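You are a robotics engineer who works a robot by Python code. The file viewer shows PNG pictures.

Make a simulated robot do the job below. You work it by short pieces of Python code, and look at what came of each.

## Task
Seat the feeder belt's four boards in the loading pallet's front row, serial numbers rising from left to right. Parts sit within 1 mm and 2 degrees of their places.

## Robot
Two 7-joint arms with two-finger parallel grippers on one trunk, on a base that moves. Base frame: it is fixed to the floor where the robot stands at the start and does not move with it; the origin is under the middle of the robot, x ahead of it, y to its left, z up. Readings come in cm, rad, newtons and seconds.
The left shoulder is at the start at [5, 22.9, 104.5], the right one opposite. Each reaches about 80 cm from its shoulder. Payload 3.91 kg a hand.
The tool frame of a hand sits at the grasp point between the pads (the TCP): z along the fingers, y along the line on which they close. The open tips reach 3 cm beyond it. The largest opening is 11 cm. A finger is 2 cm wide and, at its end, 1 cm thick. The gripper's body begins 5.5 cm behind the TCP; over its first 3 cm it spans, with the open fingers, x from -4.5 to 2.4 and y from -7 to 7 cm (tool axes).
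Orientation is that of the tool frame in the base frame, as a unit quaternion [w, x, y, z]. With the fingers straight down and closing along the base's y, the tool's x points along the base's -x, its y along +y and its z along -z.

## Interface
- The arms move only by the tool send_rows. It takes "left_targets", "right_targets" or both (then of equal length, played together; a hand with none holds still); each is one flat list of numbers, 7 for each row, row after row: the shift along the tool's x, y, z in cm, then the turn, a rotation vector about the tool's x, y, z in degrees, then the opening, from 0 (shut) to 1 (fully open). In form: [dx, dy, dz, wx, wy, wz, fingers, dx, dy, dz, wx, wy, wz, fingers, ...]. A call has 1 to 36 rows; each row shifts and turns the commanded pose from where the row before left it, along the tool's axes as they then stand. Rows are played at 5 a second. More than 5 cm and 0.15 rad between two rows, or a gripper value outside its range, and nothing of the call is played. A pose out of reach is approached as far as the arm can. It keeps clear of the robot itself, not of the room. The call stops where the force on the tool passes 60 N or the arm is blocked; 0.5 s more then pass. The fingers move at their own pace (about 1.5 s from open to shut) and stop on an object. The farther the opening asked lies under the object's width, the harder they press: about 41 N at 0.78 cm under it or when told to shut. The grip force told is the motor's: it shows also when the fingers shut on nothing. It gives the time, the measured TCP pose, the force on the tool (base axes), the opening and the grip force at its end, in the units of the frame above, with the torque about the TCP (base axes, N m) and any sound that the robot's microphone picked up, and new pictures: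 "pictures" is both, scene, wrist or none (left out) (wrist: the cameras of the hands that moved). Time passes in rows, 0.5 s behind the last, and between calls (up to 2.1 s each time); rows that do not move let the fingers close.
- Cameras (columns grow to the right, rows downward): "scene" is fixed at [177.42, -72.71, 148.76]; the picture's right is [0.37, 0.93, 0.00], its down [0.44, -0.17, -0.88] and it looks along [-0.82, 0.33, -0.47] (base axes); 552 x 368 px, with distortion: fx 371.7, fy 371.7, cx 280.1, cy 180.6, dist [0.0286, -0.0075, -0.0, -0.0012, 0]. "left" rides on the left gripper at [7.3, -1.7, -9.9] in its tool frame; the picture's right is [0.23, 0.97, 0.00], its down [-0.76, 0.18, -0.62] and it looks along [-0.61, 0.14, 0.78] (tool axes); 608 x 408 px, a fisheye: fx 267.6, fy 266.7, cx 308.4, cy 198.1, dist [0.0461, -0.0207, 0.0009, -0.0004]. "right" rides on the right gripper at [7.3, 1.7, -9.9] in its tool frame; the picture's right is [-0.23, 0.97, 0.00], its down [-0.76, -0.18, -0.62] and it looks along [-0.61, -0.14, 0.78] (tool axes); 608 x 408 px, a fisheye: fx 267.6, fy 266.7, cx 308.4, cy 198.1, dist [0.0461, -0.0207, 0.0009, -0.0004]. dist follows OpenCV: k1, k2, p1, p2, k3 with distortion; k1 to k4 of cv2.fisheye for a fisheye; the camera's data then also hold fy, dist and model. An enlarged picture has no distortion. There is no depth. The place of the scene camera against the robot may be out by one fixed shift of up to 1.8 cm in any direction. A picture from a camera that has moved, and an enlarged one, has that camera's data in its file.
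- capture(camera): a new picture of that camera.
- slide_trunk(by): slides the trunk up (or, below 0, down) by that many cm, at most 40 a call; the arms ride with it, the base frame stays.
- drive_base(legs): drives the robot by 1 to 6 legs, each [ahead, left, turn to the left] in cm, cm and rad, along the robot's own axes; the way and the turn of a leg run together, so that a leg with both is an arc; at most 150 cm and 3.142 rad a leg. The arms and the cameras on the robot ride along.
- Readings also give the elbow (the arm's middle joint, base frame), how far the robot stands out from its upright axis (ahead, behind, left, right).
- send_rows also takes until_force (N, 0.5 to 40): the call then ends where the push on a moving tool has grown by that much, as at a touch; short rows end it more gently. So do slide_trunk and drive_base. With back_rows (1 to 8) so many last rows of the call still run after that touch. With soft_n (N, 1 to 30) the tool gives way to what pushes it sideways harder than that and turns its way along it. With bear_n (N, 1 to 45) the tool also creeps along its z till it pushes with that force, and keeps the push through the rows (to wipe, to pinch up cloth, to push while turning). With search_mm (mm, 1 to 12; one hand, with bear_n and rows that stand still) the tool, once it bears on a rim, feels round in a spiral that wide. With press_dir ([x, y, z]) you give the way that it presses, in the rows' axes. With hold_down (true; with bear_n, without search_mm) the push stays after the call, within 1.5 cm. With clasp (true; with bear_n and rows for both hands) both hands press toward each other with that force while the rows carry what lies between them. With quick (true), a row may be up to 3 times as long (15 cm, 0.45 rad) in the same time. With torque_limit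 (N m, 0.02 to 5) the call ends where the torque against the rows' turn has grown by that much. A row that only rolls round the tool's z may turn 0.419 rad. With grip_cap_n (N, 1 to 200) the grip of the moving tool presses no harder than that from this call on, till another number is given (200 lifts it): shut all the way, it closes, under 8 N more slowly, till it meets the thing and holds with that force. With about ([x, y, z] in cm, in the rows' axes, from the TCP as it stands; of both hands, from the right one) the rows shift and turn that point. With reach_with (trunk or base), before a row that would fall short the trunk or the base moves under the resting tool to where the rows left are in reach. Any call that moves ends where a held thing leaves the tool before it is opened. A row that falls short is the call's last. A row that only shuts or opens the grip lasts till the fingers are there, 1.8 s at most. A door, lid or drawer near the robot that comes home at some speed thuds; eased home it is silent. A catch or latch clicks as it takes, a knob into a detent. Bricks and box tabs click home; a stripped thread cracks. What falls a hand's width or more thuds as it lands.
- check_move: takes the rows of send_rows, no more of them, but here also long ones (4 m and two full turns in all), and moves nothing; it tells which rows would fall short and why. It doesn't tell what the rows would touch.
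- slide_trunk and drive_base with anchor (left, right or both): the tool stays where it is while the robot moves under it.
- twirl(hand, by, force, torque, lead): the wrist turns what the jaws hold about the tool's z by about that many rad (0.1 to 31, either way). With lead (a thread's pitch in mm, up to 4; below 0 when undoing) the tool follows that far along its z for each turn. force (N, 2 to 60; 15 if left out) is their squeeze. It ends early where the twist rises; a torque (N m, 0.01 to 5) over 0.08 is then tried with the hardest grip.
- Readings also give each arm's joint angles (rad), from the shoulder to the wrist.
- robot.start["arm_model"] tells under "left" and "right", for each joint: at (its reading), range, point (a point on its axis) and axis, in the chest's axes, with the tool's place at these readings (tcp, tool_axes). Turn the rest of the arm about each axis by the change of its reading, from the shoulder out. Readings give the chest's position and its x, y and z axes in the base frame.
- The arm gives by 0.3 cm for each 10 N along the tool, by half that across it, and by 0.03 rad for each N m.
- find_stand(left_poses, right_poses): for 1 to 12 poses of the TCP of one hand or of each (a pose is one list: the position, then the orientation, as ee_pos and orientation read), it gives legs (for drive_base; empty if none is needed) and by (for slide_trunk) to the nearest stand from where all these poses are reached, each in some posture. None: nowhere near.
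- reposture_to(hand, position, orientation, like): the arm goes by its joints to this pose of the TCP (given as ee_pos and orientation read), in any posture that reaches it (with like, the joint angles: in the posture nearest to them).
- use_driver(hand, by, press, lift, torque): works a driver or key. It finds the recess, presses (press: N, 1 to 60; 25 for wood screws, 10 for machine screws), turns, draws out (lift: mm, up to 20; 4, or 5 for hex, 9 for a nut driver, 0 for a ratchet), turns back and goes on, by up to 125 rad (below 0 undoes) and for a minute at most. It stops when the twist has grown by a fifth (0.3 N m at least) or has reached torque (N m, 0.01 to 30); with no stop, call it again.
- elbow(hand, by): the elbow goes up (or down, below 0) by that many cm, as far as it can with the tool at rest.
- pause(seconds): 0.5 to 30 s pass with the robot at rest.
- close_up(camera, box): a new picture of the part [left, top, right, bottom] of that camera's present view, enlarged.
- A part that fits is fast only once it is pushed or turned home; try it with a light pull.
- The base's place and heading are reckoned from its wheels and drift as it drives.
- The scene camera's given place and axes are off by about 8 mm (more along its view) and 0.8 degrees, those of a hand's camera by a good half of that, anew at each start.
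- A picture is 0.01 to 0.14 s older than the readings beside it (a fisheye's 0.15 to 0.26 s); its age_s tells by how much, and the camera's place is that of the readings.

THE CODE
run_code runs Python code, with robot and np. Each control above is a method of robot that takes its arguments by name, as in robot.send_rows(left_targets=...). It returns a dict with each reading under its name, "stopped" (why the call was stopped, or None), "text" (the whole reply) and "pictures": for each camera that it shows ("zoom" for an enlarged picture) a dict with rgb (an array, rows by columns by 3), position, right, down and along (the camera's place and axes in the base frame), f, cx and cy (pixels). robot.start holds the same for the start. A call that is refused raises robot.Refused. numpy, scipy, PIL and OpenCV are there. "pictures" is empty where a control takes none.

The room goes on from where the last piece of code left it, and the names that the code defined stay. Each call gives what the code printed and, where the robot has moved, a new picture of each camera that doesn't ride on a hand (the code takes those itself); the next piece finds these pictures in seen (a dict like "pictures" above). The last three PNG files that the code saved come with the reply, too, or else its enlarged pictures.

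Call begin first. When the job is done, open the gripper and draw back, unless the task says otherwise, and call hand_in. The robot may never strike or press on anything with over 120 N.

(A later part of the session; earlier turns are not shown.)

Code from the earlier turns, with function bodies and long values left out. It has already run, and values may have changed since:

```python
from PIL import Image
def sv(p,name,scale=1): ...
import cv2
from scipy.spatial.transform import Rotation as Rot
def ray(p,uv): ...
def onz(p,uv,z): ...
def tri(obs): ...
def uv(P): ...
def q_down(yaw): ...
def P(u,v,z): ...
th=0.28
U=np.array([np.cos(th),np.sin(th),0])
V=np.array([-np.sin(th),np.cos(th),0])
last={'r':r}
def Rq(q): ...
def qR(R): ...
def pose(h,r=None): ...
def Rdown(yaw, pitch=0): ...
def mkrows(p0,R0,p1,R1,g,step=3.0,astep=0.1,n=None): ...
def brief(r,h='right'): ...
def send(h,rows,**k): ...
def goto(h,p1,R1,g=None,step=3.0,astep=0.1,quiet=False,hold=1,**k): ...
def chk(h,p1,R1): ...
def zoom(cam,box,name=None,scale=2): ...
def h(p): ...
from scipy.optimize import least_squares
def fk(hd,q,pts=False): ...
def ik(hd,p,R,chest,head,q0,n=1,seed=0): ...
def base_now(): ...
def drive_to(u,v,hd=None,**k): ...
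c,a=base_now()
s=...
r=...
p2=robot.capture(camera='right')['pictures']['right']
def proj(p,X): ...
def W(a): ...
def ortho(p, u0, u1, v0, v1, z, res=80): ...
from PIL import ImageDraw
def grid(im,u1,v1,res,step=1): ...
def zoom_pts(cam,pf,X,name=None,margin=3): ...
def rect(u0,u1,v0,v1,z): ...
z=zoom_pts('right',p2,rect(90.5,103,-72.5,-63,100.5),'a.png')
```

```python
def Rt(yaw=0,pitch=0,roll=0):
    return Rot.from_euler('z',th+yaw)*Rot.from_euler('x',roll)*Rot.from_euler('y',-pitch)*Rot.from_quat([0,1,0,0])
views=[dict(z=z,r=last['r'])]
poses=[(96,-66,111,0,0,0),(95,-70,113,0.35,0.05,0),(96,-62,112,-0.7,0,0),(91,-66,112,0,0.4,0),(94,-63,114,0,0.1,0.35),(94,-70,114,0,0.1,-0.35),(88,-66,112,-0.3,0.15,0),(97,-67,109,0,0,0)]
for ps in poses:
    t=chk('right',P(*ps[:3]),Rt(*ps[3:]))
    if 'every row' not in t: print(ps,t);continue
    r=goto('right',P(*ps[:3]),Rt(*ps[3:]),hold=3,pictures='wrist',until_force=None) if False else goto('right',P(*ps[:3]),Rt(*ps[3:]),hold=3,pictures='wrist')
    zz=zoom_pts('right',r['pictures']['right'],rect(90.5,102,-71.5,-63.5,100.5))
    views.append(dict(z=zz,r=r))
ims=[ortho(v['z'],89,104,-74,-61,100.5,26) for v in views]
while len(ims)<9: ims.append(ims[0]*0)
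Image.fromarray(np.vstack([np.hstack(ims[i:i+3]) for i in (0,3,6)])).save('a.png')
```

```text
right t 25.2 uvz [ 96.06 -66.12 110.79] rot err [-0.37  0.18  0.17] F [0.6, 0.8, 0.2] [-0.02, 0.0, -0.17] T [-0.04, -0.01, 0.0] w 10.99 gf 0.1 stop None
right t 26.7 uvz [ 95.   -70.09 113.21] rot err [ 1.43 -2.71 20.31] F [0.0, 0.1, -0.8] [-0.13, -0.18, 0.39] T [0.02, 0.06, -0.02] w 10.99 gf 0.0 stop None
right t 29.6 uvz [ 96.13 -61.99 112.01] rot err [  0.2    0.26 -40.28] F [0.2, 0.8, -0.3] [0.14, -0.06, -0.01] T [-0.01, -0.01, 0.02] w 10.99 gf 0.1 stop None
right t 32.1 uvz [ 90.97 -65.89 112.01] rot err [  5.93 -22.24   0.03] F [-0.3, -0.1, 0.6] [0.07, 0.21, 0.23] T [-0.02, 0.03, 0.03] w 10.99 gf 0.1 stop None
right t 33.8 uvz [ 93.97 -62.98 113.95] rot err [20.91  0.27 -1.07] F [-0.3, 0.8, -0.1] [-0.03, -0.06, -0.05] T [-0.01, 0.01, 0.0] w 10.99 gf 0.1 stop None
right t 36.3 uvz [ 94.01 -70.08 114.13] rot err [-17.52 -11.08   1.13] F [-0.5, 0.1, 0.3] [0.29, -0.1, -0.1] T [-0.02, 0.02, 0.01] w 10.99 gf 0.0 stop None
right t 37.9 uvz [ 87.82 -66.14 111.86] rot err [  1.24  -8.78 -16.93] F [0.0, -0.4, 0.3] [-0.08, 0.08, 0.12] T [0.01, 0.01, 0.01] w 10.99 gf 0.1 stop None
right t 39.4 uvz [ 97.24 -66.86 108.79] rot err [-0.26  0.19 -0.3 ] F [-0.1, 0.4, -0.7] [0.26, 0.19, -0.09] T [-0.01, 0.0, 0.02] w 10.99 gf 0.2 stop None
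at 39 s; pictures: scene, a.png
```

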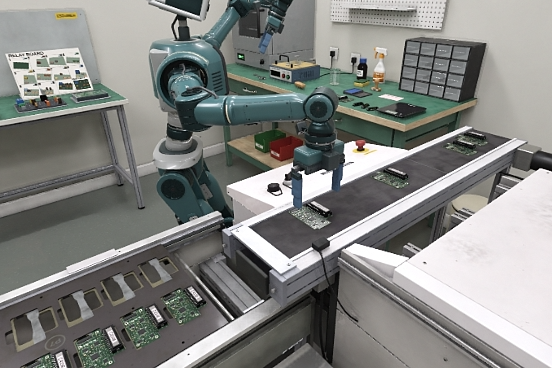

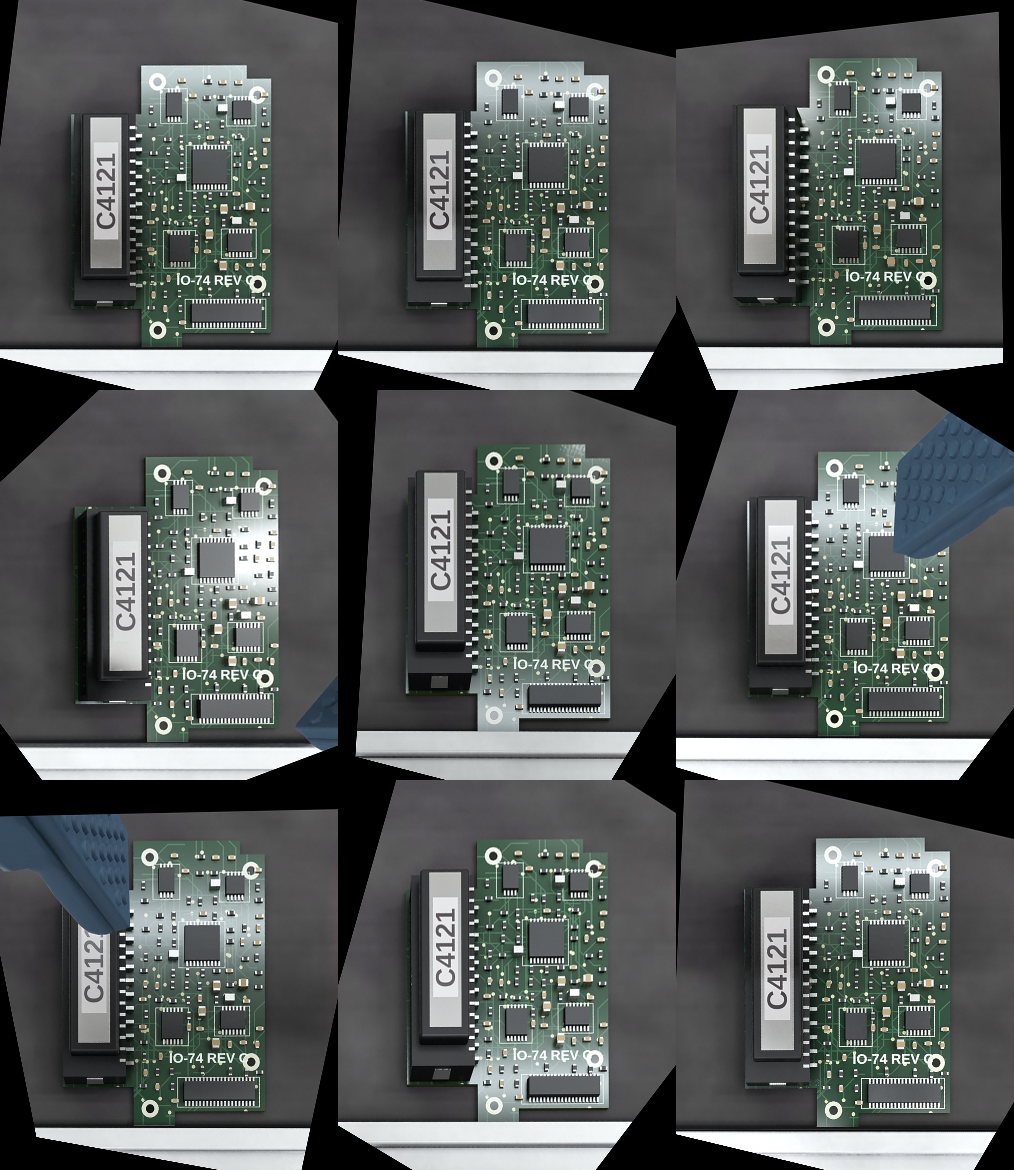

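```python
def gray(im): return im.astype(np.float32).mean(2)
def hp(g,s=12): 
    m=cv2.GaussianBlur(g,(0,0),s);d=g-m
    return d/np.sqrt(cv2.GaussianBlur(d*d,(0,0),s*1.5)+30)
def subpk(m):
    y,x=np.unravel_index(np.argmax(m),m.shape);dx=dy=0
    if 0<x<m.shape[1]-1: dx=.5*(m[y,x-1]-m[y,x+1])/(m[y,x-1]-2*m[y,x]+m[y,x+1])
    if 0<y<m.shape[0]-1: dy=.5*(m[y-1,x]-m[y+1,x])/(m[y-1,x]-2*m[y,x]+m[y+1,x])
    return x+dx,y+dy,m[y,x]
RES=80
def patch(p,c,hu,hv=None,res=RES,ang=0):
    hv=hv or hu
    nu=int(round(hu*res));nv=int(round(hv*res))
    a,b=np.meshgrid(-np.arange(-nu,nu+1)/res,-np.arange(-nv,nv+1)/res,indexing='ij')
    uu=c[0]+a*np.cos(ang)-b*np.sin(ang);vv=c[1]+a*np.sin(ang)+b*np.cos(ang)
    q=proj(p,W(np.stack([uu,vv,np.full_like(uu,c[2])],-1))).reshape(uu.shape+(2,)).astype(np.float32)
    return cv2.remap(p['rgb'],q[...,0],q[...,1],cv2.INTER_CUBIC)
yy,xx=np.mgrid[-32:33,-32:33]/RES;rr=np.hypot(xx,yy)
ringT=cv2.GaussianBlur(((rr>0.16)&(rr<0.325)).astype(np.float32),(0,0),1.2)
def find_ring(p,c,s=0.7):
    g=patch(p,c,0.4+s).astype(np.float32).min(2)
    m=cv2.matchTemplate(g,ringT,cv2.TM_CCOEFF_NORMED);x,y,sc=subpk(m)
    n=(m.shape[0]-1)/2
    return np.array([c[0]-(y-n)/RES,c[1]-(x-n)/RES,c[2]]),sc
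def find_patch(p,c,T,s=0.7):
    hu=(T.shape[0]-1)/2/RES;hv=(T.shape[1]-1)/2/RES
    g=hp(gray(patch(p,c,hu+s,hv+s)))
    m=cv2.matchTemplate(g,T,cv2.TM_CCOEFF_NORMED);x,y,sc=subpk(m)
    return np.array([c[0]-(y-(m.shape[0]-1)/2)/RES,c[1]-(x-(m.shape[1]-1)/2)/RES,c[2]]),sc
ring0=np.array([[91.3,-67.07,100.5],[93.08,-70.9,100.5],[100.87,-67.05,100.5],[100.35,-70.9,100.5]])
obs=[]
for i,v in enumerate(views):
    for j,c in enumerate(ring0):
        X,sc=find_ring(v['z'],c)
        if sc>0.55: obs.append((i,j,proj(v['z'],W(X))[0]))
        else: print('miss',i,j,sc)
ref=views[0]['z']
extra=[uv(onz(ref,[h(a)],zz_)[0]) for a,zz_ in [((850,575),102),((890,750),102),((545,452),100.5),((420,482),100.5)]]
for j,c in enumerate(extra):
    T=hp(gray(patch(ref,c,0.9)))[40:-40,40:-40] if j<2 else hp(gray(patch(ref,c,0.7,0.9)))[40:-40,40:-40]
    for i,v in enumerate(views):
        X,sc=find_patch(v['z'],c,T)
        if sc>0.6: obs.append((i,4+j,proj(v['z'],W(X))[0]))
        else: print('miss',i,4+j,sc)
def camR(p): return np.stack([p['right'],p['down'],p['along']],1)
def corr(p,x):
    R=camR(p);q=dict(p);q['position']=p['position']+R@x[:3]
    R2=R@Rot.from_rotvec(x[3:6]).as_matrix();q['right'],q['down'],q['along']=R2.T
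    return q
X0=W(np.vstack([ring0,extra]))
def f(x):
    Xs=x[6:].reshape(-1,3);cs=[corr(v['z'],x[:6]) for v in views]
    return np.concatenate([(proj(cs[i],Xs[j])[0]-q)/cs[i]['f']*np.linalg.norm(Xs[j]-cs[i]['position']) for i,j,q in obs])
x0=np.r_[np.zeros(6),X0.ravel()]
s=least_squares(f,x0,loss='soft_l1',f_scale=0.05)
print(s.x[:3],np.degrees(s.x[3:6]));print(uv(s.x[6:].reshape(-1,3)))
e=s.fun.reshape(-1,2);print('rms',np.sqrt((e**2).mean()))
for i in range(len(views)):
    k=[n for n,o in enumerate(obs) if o[0]==i];print(i,e[k].mean(0),e[k].std(0))
J=s.jac;print('sd',np.sqrt(np.diag(np.linalg.inv(J.T@J)))[:9]*0.05)
```

```text
miss 1 3 0.5196629
miss 2 3 0.54865605
miss 5 3 0.3587713
miss 8 3 0.46629977
miss 6 5 0.5840663
[ 0.141 -0.516  0.276] [-0.69   0.147  0.368]
[[ 91.266 -66.662 100.819]
 [ 92.989 -70.424 100.831]
 [100.602 -66.679 100.923]
 [100.068 -70.401 100.939]
 [ 94.848 -64.64  102.283]
 [ 96.984 -64.656 102.304]
 [ 93.182 -67.794 100.836]
 [ 93.168 -69.293 100.834]]
rms 0.035438084807075367
0 [0.046 0.001] [0.013 0.014]
1 [-0.014  0.056] [0.003 0.006]
2 [ 0.018 -0.03 ] [0.008 0.014]
3 [ 0.    -0.057] [0.007 0.023]
4 [-0.016 -0.003] [0.011 0.014]
5 [-0.031  0.023] [0.014 0.017]
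6 [-0.04  -0.005] [0.015 0.013]
7 [-0.007  0.037] [0.008 0.015]
8 [ 0.068 -0.02 ] [0.014 0.011]
sd [0.077 0.062 0.05  0.002 0.003 0.002 0.045 0.043 0.075]
at 39 s; pictures: none, as the robot has not moved
```

```python
nv=len(views);nX=len(X0)
def f2(x):
    Xs=x[6:6+3*nX].reshape(-1,3);D=x[6+3*nX:].reshape(-1,6)
    cs=[corr(v['z'],x[:6]+D[i]) for i,v in enumerate(views)]
    e=np.concatenate([(proj(cs[i],Xs[j])[0]-q)/cs[i]['f']*np.linalg.norm(Xs[j]-cs[i]['position']) for i,j,q in obs])/0.004
    return np.r_[e,(D/[.04,.04,.04,.002,.002,.002]).ravel(),x[:6]/[.5,.5,.5,.01,.01,.01]]
s2=least_squares(f2,np.r_[s.x,np.zeros(6*nv)],loss='soft_l1',f_scale=2)
HE=s2.x[:6];print(HE[:3],np.degrees(HE[3:6]));XB=uv(s2.x[6:6+3*nX].reshape(-1,3));print(XB)
D=s2.x[6+3*nX:].reshape(-1,6);print(np.c_[D[:,:3],np.degrees(D[:,3:])]);print(np.sqrt((s2.fun[:2*len(obs)]**2).mean())*.004)
cv=[corr(v['z'],HE+D[i]) for i,v in enumerate(views)]
sv(cv[7],'a.png',2);sv(cv[3],'b.png',2);sv(cv[2],'c.png',2)
```

```text
[ 0.112 -0.134  0.489] [ 0.065  0.141 -0.048]
[[ 91.348 -66.784 101.042]
 [ 93.074 -70.498 101.043]
 [100.583 -66.747 101.042]
 [100.095 -70.456 101.049]
 [ 94.898 -64.762 102.456]
 [ 97.005 -64.76  102.456]
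 [ 93.251 -67.895 101.041]
 [ 93.245 -69.378 101.042]]
[[ 0.043  0.048 -0.07  -0.062  0.015 -0.028]
 [-0.015  0.    -0.022 -0.01  -0.02  -0.086]
 [ 0.035 -0.052  0.078  0.051  0.02  -0.02 ]
 [ 0.009  0.015  0.019  0.037 -0.054  0.135]
 [-0.007 -0.038  0.14  -0.031 -0.002 -0.103]
 [-0.047 -0.013 -0.002  0.049 -0.03  -0.07 ]
 [-0.019  0.011 -0.02  -0.06  -0.01  -0.048]
 [-0.012  0.104 -0.083 -0.13   0.031  0.135]
 [ 0.014 -0.048  0.011  0.181  0.056  0.113]]
0.0009131736183747023
at 39 s; pictures: a.png, b.png, c.png
```

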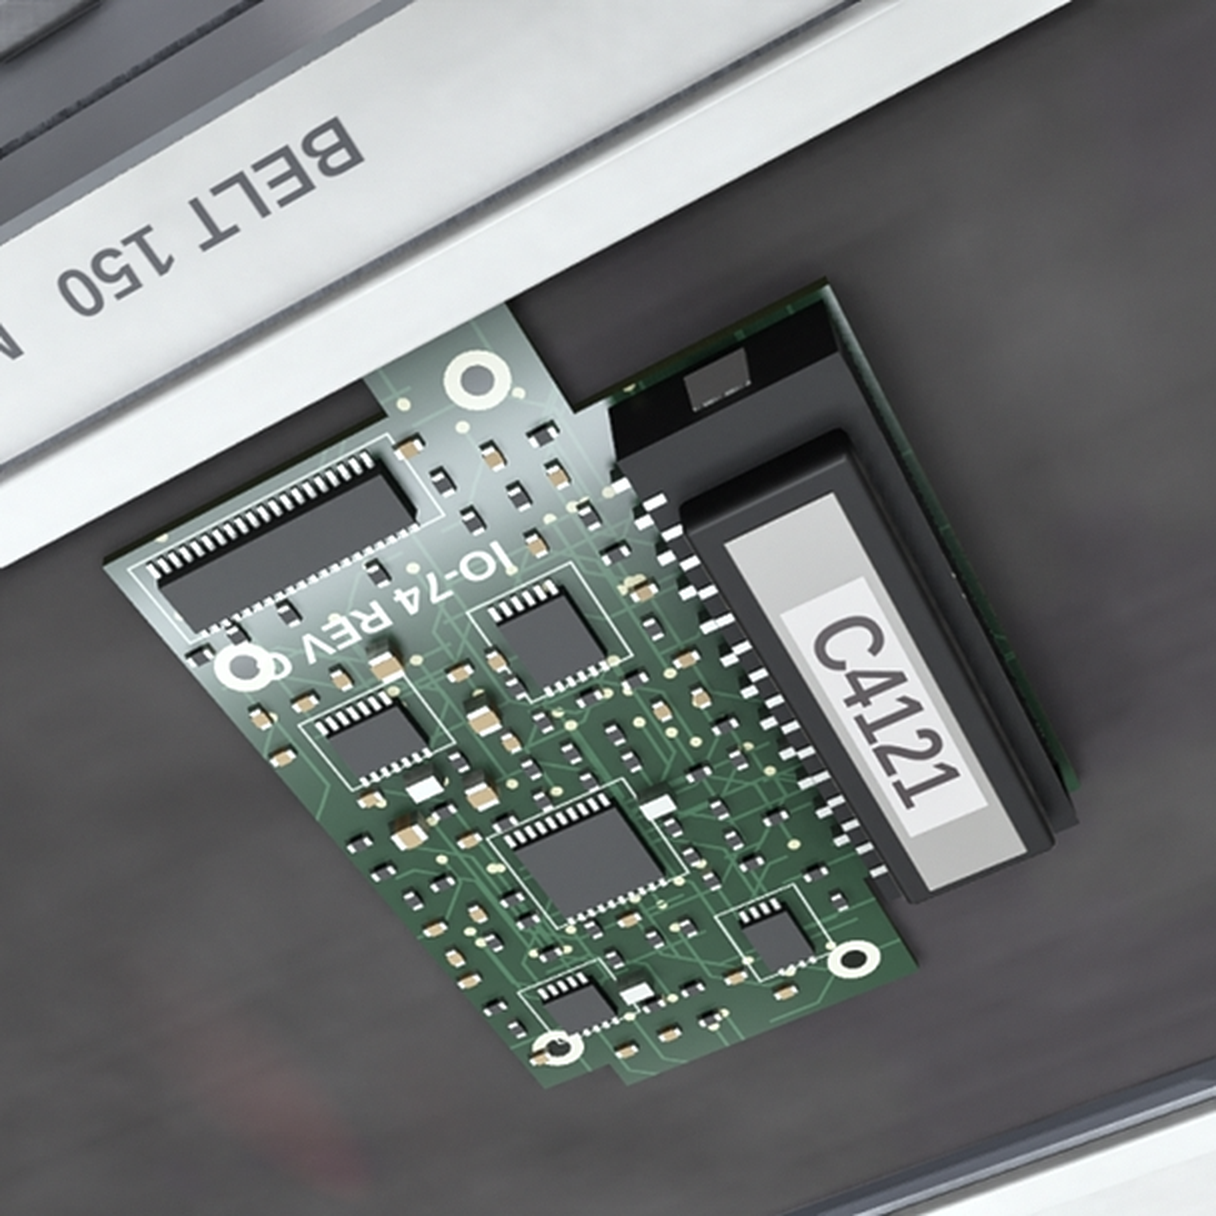

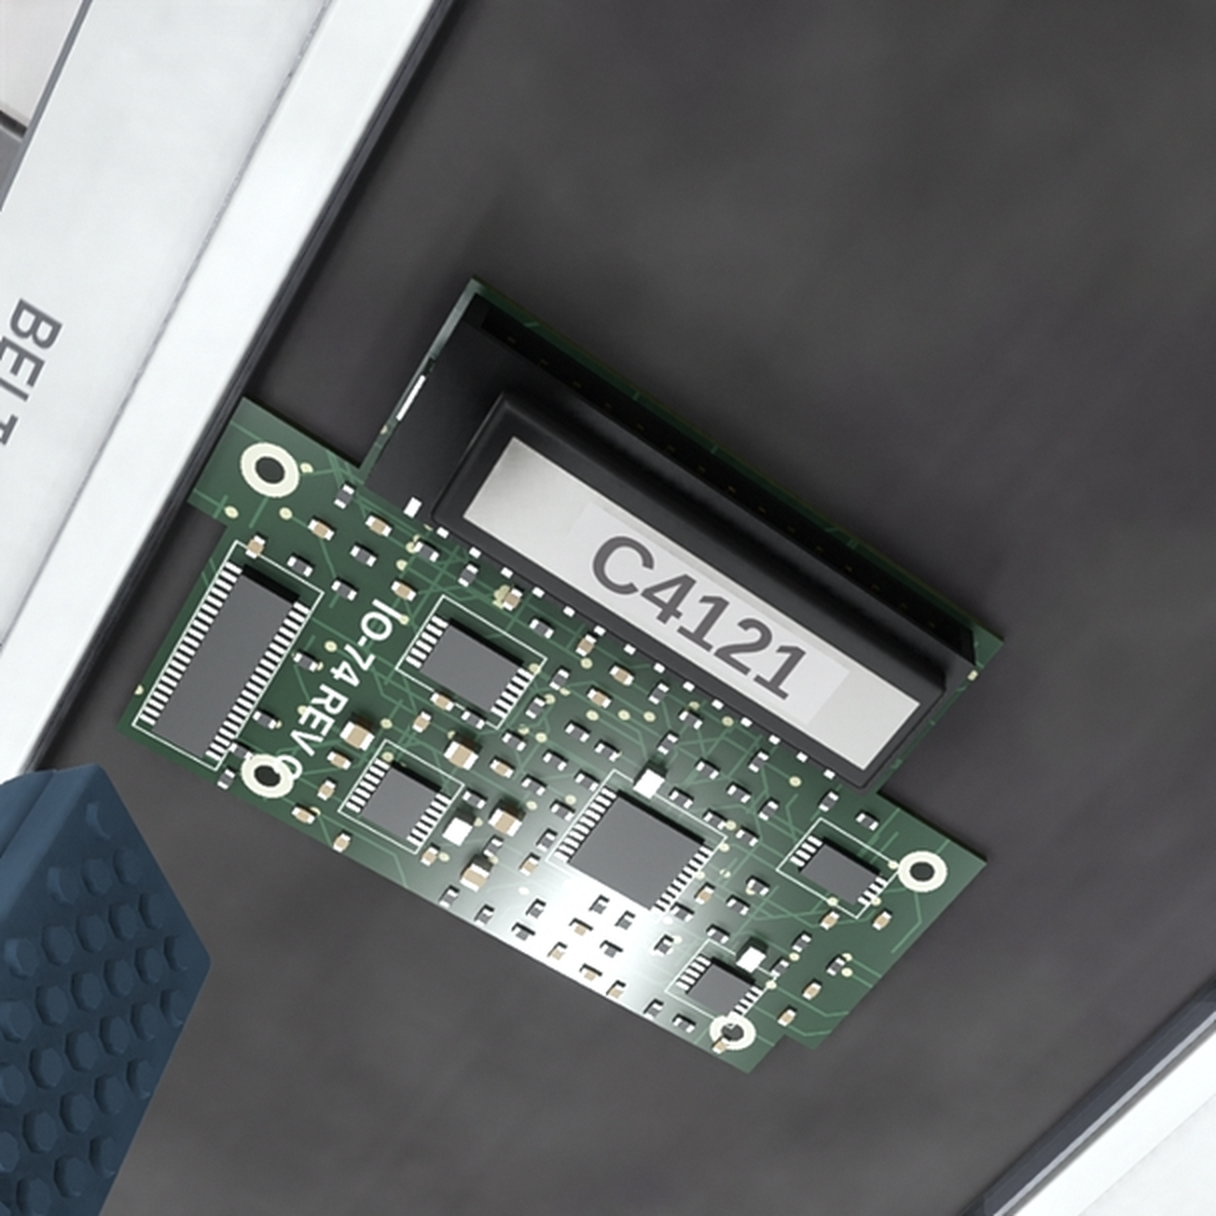

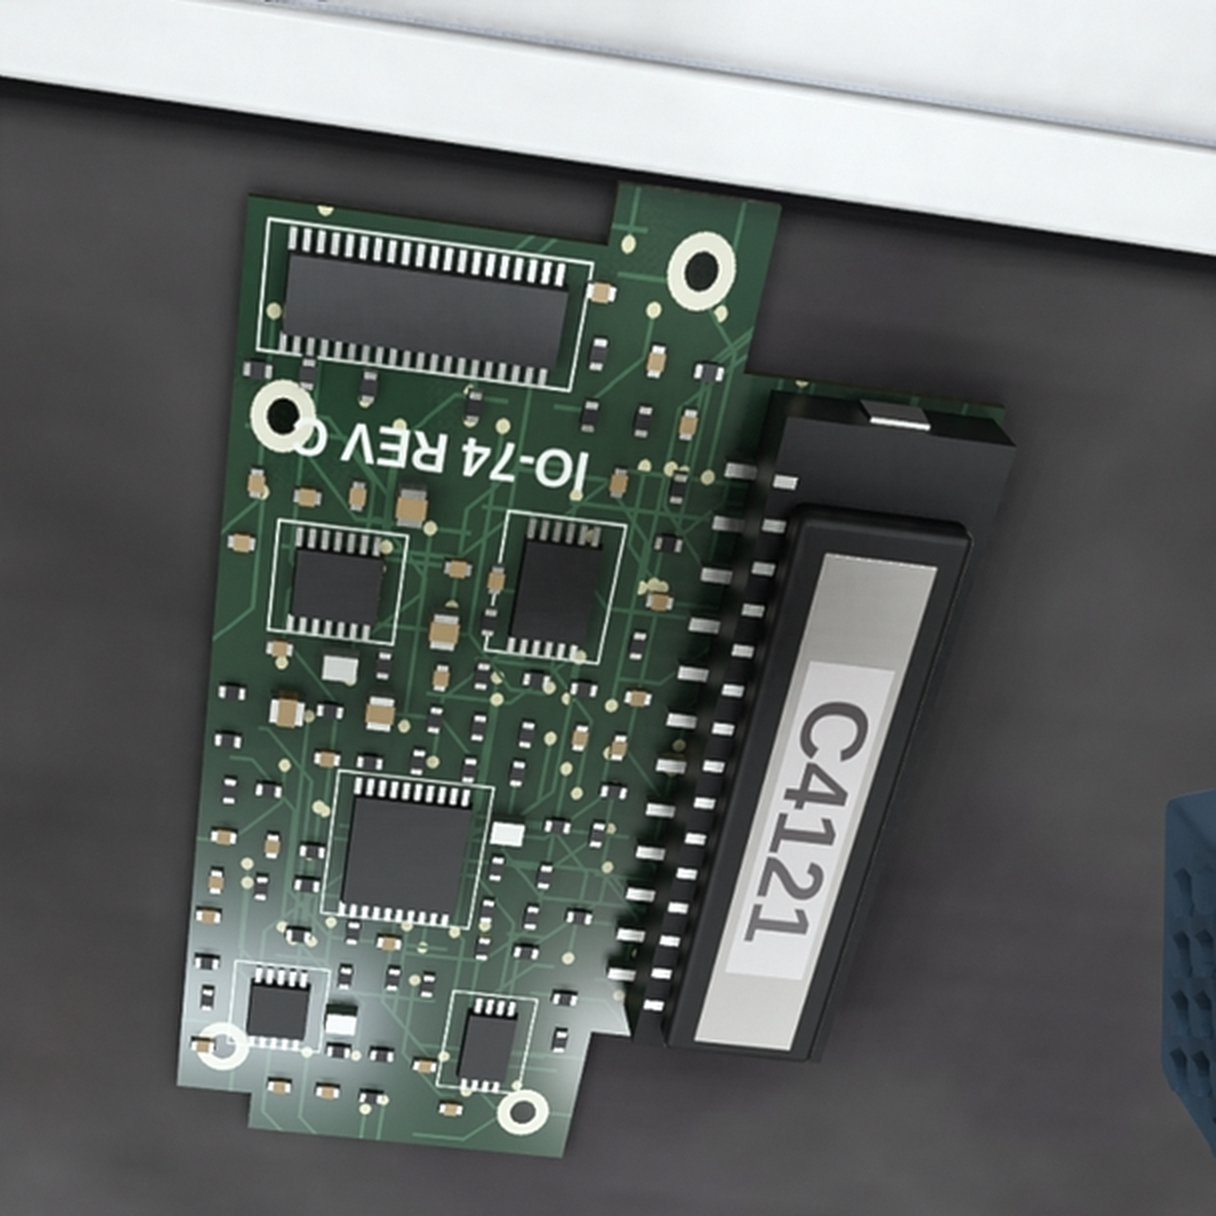

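```python
def T3(*o):
    X,res=tri([(cv[i],h(a)) for i,a in o]);return uv(X).round(2),res.round(3)
print('base top near-left',T3((7,(836,352)),(2,(1017,444)),(3,(462,322))))
print('base top near-right',T3((7,(619,458)),(2,(786,418))))
print('base top far-left',T3((7,(1078,824)),(3,(977,665))))
print('metal corners',T3((7,(834,493)),(2,(937,568)),(3,(514,437))),T3((7,(725,543)),(2,(826,554)),(3,(464,516))),T3((7,(930,891)),(2,(694,1044)),(3,(868,769))),T3((7,(1025,848)),(2,(792,1050)),(3,(920,704))))
print('board corner',T3((7,(917,965)),(2,(563,1158)),(3,(987,861))),T3((7,(541,1088)),(2,(176,1085)),(3,(750,1074))))
zb=XB[0,2]
grid(ortho(cv[8],90,102.5,-72,-62.5,zb,90),102.5,-62.5,90).save('a.png')
grid(ortho(cv[8],90,102.5,-72,-62.5,102.45,90),102.5,-62.5,90).save('b.png')
r=goto('right',P(96,-65,110),Rt(),g=0.0,hold=8,pictures='wrist')
pf=r['pictures']['right']
pT,RT=pose('right')
zf=zoom_pts('right',pf,[pT+RT.apply([a,b,c]) for a in(-1.5,1.5) for b in (-2,2) for c in (0,3.5)])
def mark(p,Xs,name,scale=2,col=(255,0,0)):
    I=Image.fromarray(p['rgb']).resize((p['rgb'].shape[1]*scale,p['rgb'].shape[0]*scale),Image.LANCZOS);d=ImageDraw.Draw(I)
    for q in proj(p,Xs):
        x,y=(q+.5)*scale-.5;d.ellipse([x-3,y-3,x+3,y+3],outline=col)
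    I.save(name)
mark(corr(zf,HE),[pT+RT.apply([a,b,c]) for a in(-1,0,1) for b in (-1,0,1) for c in (3,)]+[pT+RT.apply([1,0,c]) for c in (0,1,2)],'c.png')
```

```text
base top near-left (array([ 92.24, -63.68, 101.94]), array([0.008, 0.026, 0.025]))
base top near-right (array([ 92.29, -65.86, 101.84]), array([0.002, 0.002]))
base top far-left (array([ 98.98, -63.64, 101.91]), array([0.019, 0.019]))
metal corners (array([ 93.26, -64.22, 102.42]), array([0.005, 0.004, 0.   ])) (array([ 93.27, -65.3 , 102.4 ]), array([0.002, 0.001, 0.003])) (array([ 98.62, -65.28, 102.38]), array([0.021, 0.017, 0.011])) (array([ 98.55, -64.19, 102.41]), array([0.031, 0.024, 0.02 ]))
board corner (array([101.19, -66.13, 100.99]), array([0.033, 0.034, 0.003])) (array([100.74, -70.99, 100.99]), array([0.031, 0.022, 0.017]))
right t 41.3 uvz [ 95.76 -65.11 110.06] rot err [ 0.13 -0.1   0.06] F [-0.3, -0.1, -0.3] [-0.04, 0.14, 0.17] T [0.01, 0.0, -0.02] w 0.0 gf 31.9 stop None
at 41 s; pictures: scene, a.png, b.png, c.png
```

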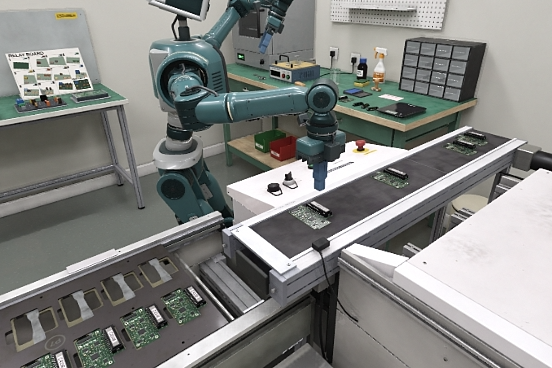

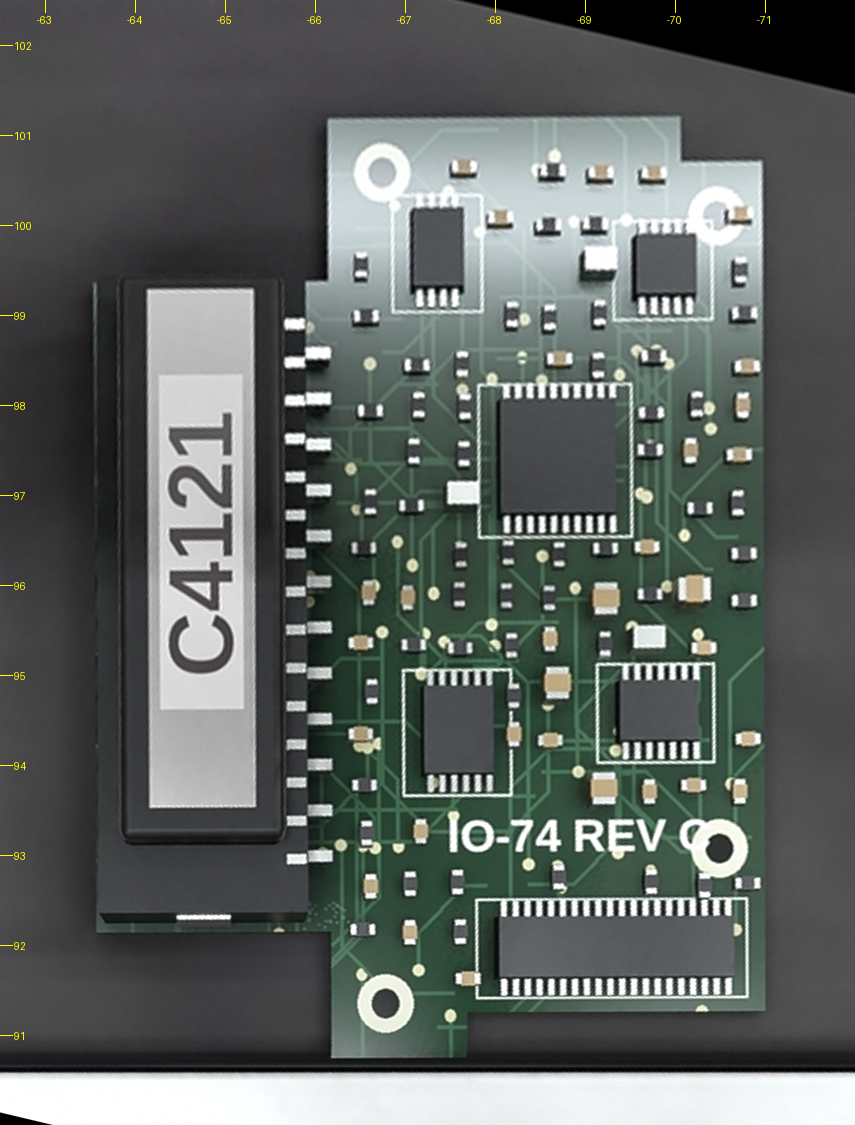

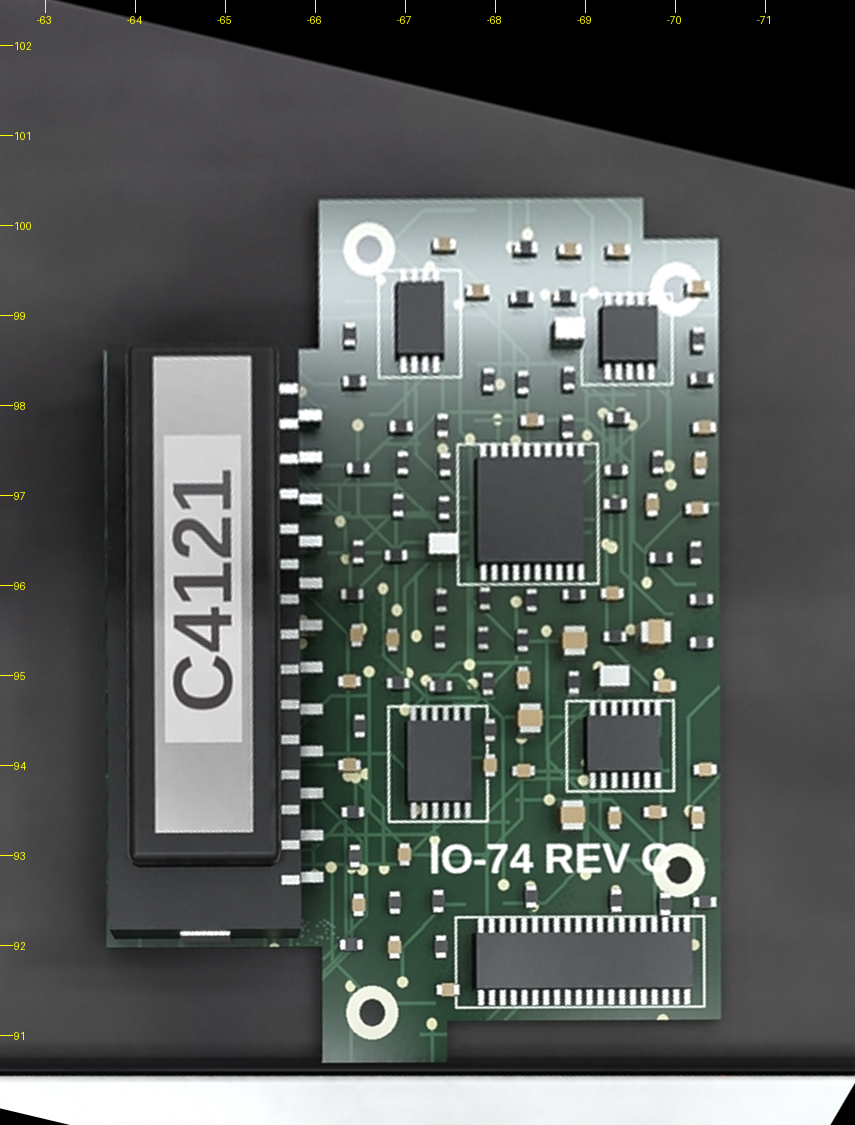

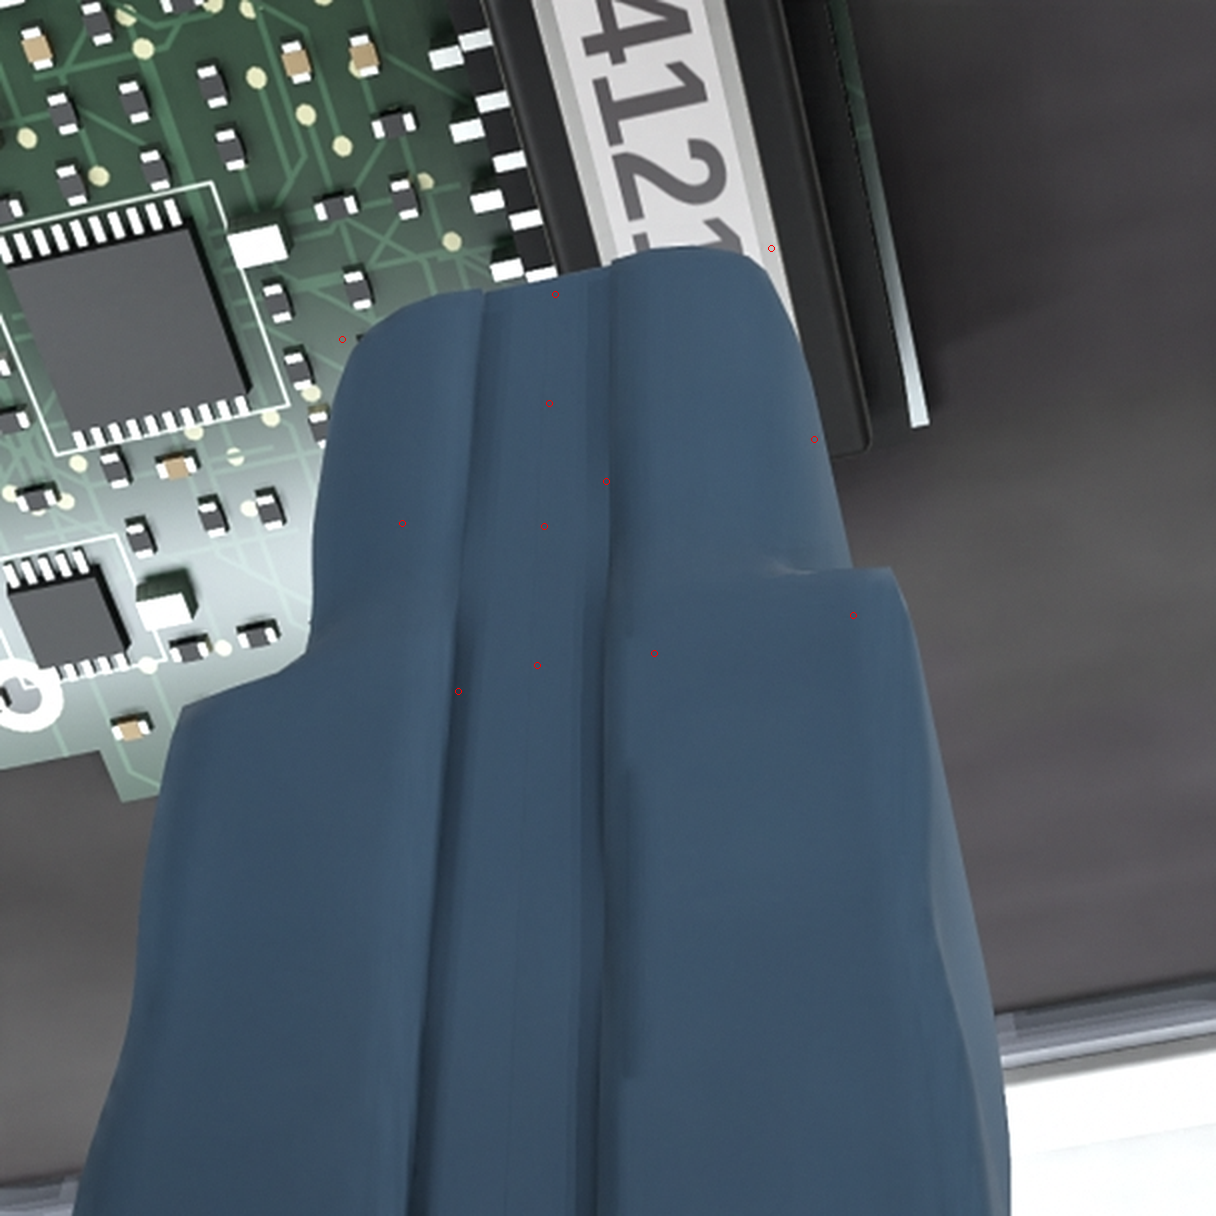

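```python
r=goto('right',P(82,-66,114),Rt(),g=1.0)
drive_to(21,-112)
brief(last['r'])
print(chk('right',P(70,-114,106),Rt()))
p3=robot.capture(camera='right')['pictures']['right'];sv(p3,'a.png',2)
```

```text
right t 43.0 uvz [ 82.31 -65.8  114.14] rot err [ 0.24 -0.08  0.06] F [0.6, 0.1, -0.8] None T [-0.02, 0.0, 0.01] w 11.0 gf 0.0 stop None
base [  21.5  -108.38  123.07] 0.993 stopped in leg 1: the robot was blocked (the scanner: something stands in an arm's way); the commanded pose is now the measured one [44.9, 29.5, 48.1, 59.2] 50.3
right t 50.3 uvz [  83.   -111.87  114.12] rot err [ 0.15 -0.21  0.51] F [-0.3, -0.1, 0.0] None T [0.04, 0.01, 0.02] w 11.0 gf 0.0 stop stopped in leg 1: the robot was blocked (the scanner: something stands in an arm's way); the commanded pose is now the measured one
every row is in reach
at 50 s; pictures: scene, a.png
```

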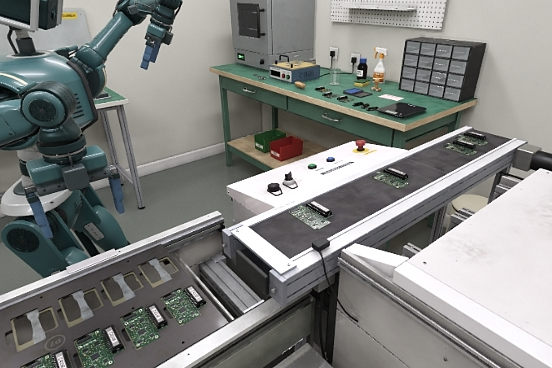

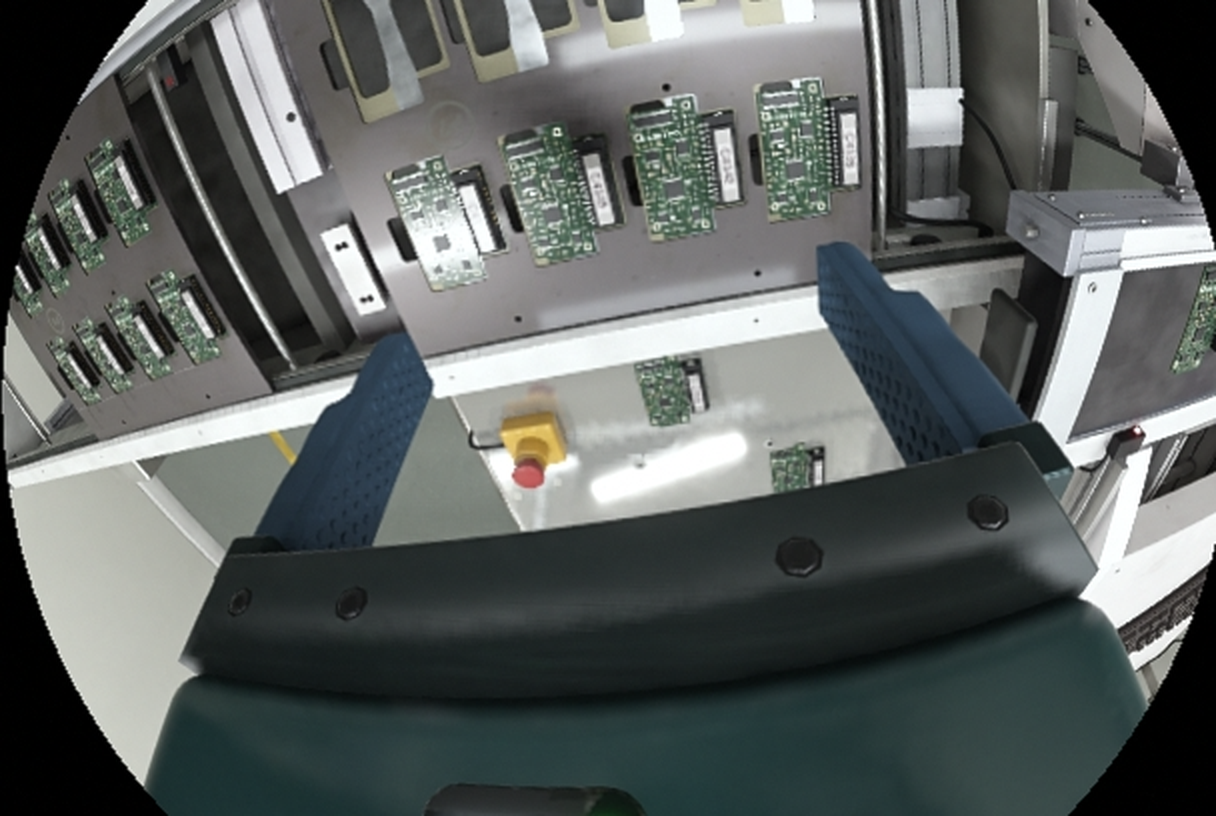

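```python
r=last['r'];print(r['text']);print(uv(np.array(r['right_elbow'])))
drive_to(21,-84)
brief(last['r'])
print(chk('right',P(84,-88,114),Rt(-1.4,0.7)))
```

```text
time_s: 50.3
left_ee_pos: [43.56, -63.55, 129.17]
left_orientation: [-0.18, -0.576, 0.786, -0.134]
left_ft_force: [-0.8, 0.9, -0.3]
left_torque: [0.01, 0.0, -0.01]
left_width: 10.99
left_gripper_force: 0.1
left_joint angles: [2.426, 0.691, -1.913, 1.766, 2.641, -1.915, 1.086]
left_elbow: [18.04, -65.05, 141.69]
right_ee_pos: [110.68, -84.58, 114.12]
right_orientation: [0.002, -0.144, 0.99, 0.001]
right_ft_force: [-0.3, -0.1, 0.0]
right_torque: [0.04, 0.01, 0.02]
right_width: 11.0
right_gripper_force: 0.0
right_joint angles: [1.721, 1.719, -1.374, 1.805, -1.511, 1.909, -2.063]
right_elbow: [102.93, -111.7, 123.07]
trunk travel left (down, up): [-45.0, 5.3]
robot x, y, heading: [50.73, -97.67, 1.271]
stands out: [44.9, 29.5, 48.1, 59.2]
chest position: [50.62, -98.22, 123.07]
chest axes: [[0.2935, 0.9559, 0.0], [-0.9559, 0.2935, 0.0], [0.0, 0.0, 1.0]]
stops so far: 1
stopped in leg 1: the robot was blocked (the scanner: something stands in an arm's way); the commanded pose is now the measured one
[  68.053 -135.795  123.07 ]
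base [ 21.07 -83.93 123.01] 0.993 None [44.9, 29.5, 48.1, 59.2] 52.5
right t 52.5 uvz [ 82.34 -87.23 114.25] rot err [ 0.03 -0.23  0.51] F [0.6, -0.1, -0.2] None T [0.03, 0.0, 0.01] w 11.0 gf 0.1 stop None
every row is in reach
at 53 s; pictures: scene
```

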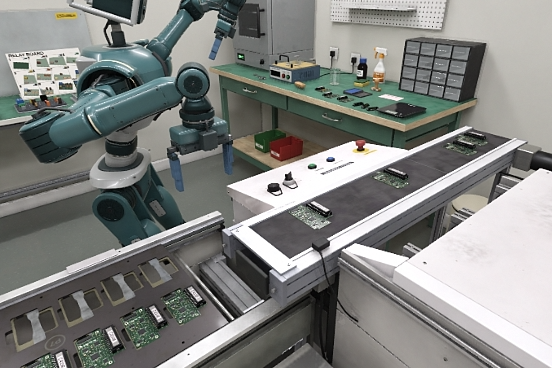

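```python
r=goto('right',P(84,-92,116),Rt(-1.5,0.85),pictures='wrist',hold=2)
p4=r['pictures']['right'];Image.fromarray(p4['rgb'][::-1,::-1]).resize((1216,816),Image.LANCZOS).save('a.png');print(r['right_joint angles'],uv(np.array(r['right_elbow'])))
```

```text
right t 56.5 uvz [ 83.95 -91.85 115.84] rot err [-24.29 -47.48 -80.62] F [-0.1, -0.6, -0.5] [0.24, -0.24, -0.2] T [0.02, -0.02, -0.01] w 11.0 gf 0.1 stop None
[-0.255, 2.238, -0.159, 1.714, -1.393, 1.819, -0.571] [ 67.197 -99.943 140.86 ]
at 56 s; pictures: scene, a.png
```

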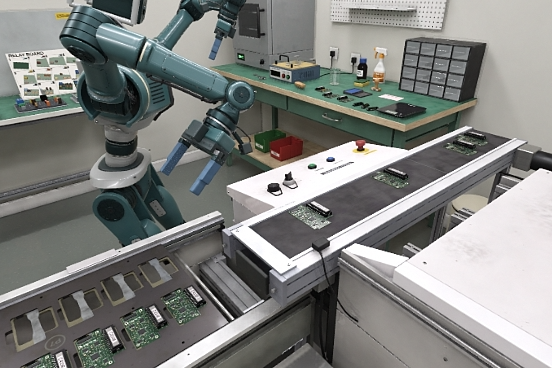

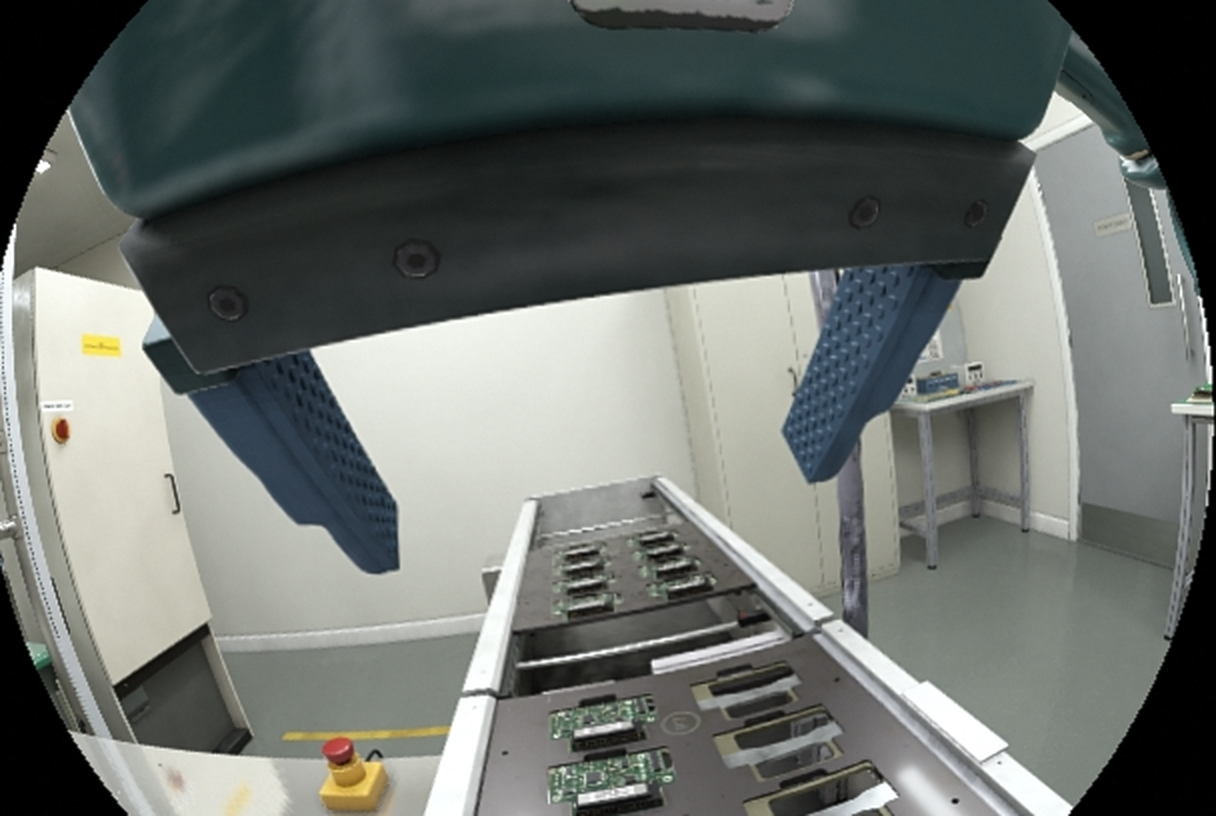

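```python
t=chk('right',P(78,-98,124),Rt(-1.7,1.45));print(t)
if 'every' in t:
    r=goto('right',P(78,-98,124),Rt(-1.7,1.45),pictures='wrist',hold=2)
    p5=r['pictures']['right'];Image.fromarray(p5['rgb'][::-1,::-1]).resize((1216,816),Image.LANCZOS).save('a.png');print(r['right_joint angles'],uv(np.array(r['right_elbow'])))
def fl(a): return h((1215-a[0],815-a[1]))
for a in [(855,620),(850,490),(822,280)]:
    d=uv(ray(p4,fl(a))[0]);c=uv(p4['position']);print(c+d*((52-c[0])/d[0]))
```

```text
every row is in reach
right t 58.4 uvz [ 78.12 -98.14 123.82] rot err [-48.78 -76.83 -78.19] F [0.1, 0.2, -0.1] [-0.36, -0.16, 0.01] T [-0.01, 0.03, 0.01] w 11.0 gf 0.0 stop None
[-0.326, 2.562, -0.436, 1.855, -1.306, 2.011, -0.538] [ 63.174 -93.708 146.66 ]
[  52.    -136.669   82.068]
[  52.    -135.99    99.882]
[  52.    -135.5    125.051]
at 58 s; pictures: scene, a.png
```

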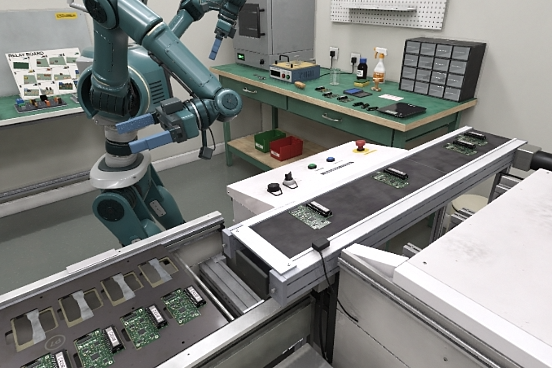

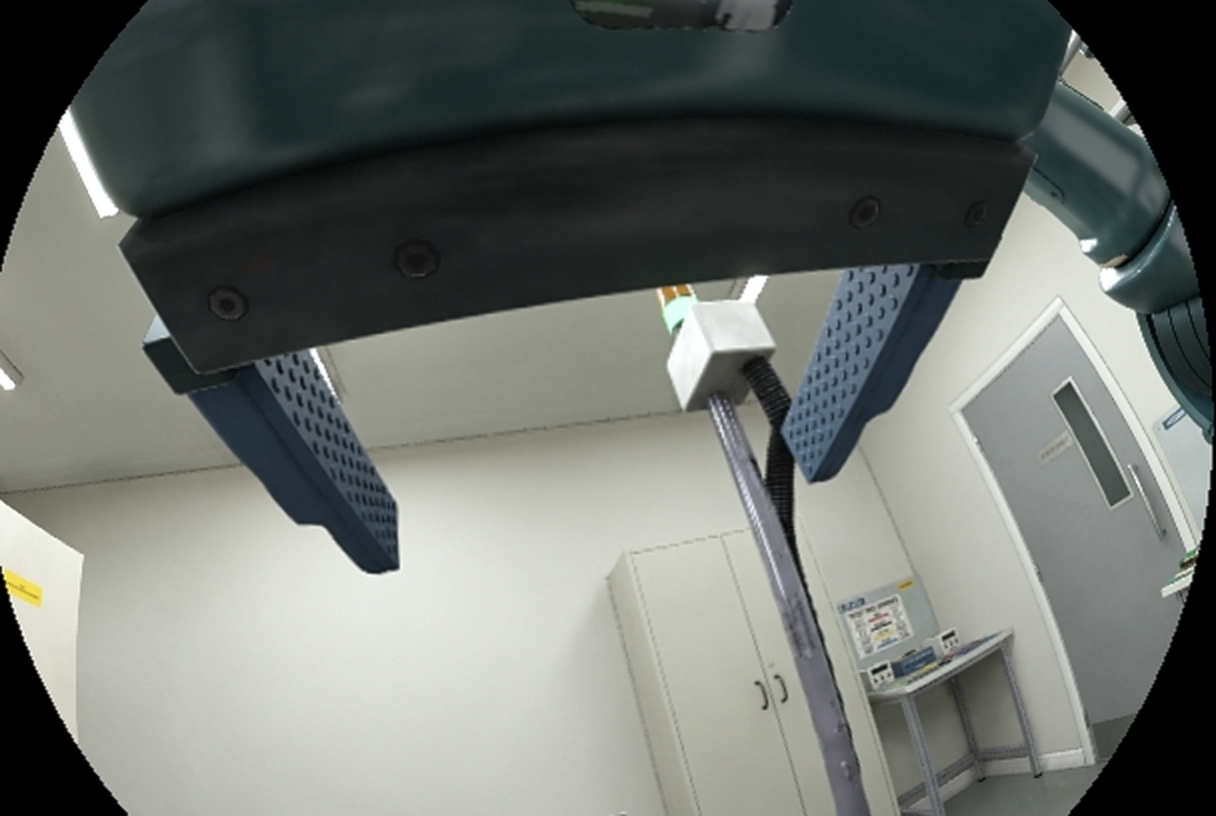

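```python
def info(r=None):
    r=r or last['r'];print('q',r['right_joint angles'],'elbow',uv(np.array(r['right_elbow'])).round(1),'chest',uv(np.array(r['chest position'])).round(2))
print(chk('right',P(80,-100,114),Rt(-0.6,0.3)))
r=goto('right',P(80,-100,114),Rt(-0.6,0.3));info()
t=chk('right',P(73,-110,104),Rt());print(t)
if 'every' in t:
    r=goto('right',P(73,-110,104),Rt(),pictures='wrist',hold=3);info()
    p6=r['pictures']['right'];sv(p6,'a.png',2)
```

```text
every row is in reach
right t 62.1 uvz [  80.23 -100.08  113.93] rot err [ -0.45 -17.75 -33.94] F [-0.1, -0.3, 0.1] None T [0.02, -0.03, 0.0] w 11.0 gf 0.0 stop None
q [0.827, 2.368, -0.984, 2.087, -1.426, 1.306, -1.653] elbow [  54.1 -117.2  138.1] chest [ 21.07 -83.93 123.01]
every row is in reach
right t 64.2 uvz [  72.78 -109.78  103.98] rot err [ 0.08  0.24 -0.17] F [0.2, -0.5, -0.1] [0.23, -0.4, -0.16] T [-0.02, 0.02, 0.01] w 11.0 gf 0.1 stop None
q [1.105, 2.541, -1.548, 2.07, -1.333, 1.18, -2.66] elbow [  47.  -121.   134.3] chest [ 21.06 -83.95 123.01]
at 64 s; pictures: scene, a.png
```

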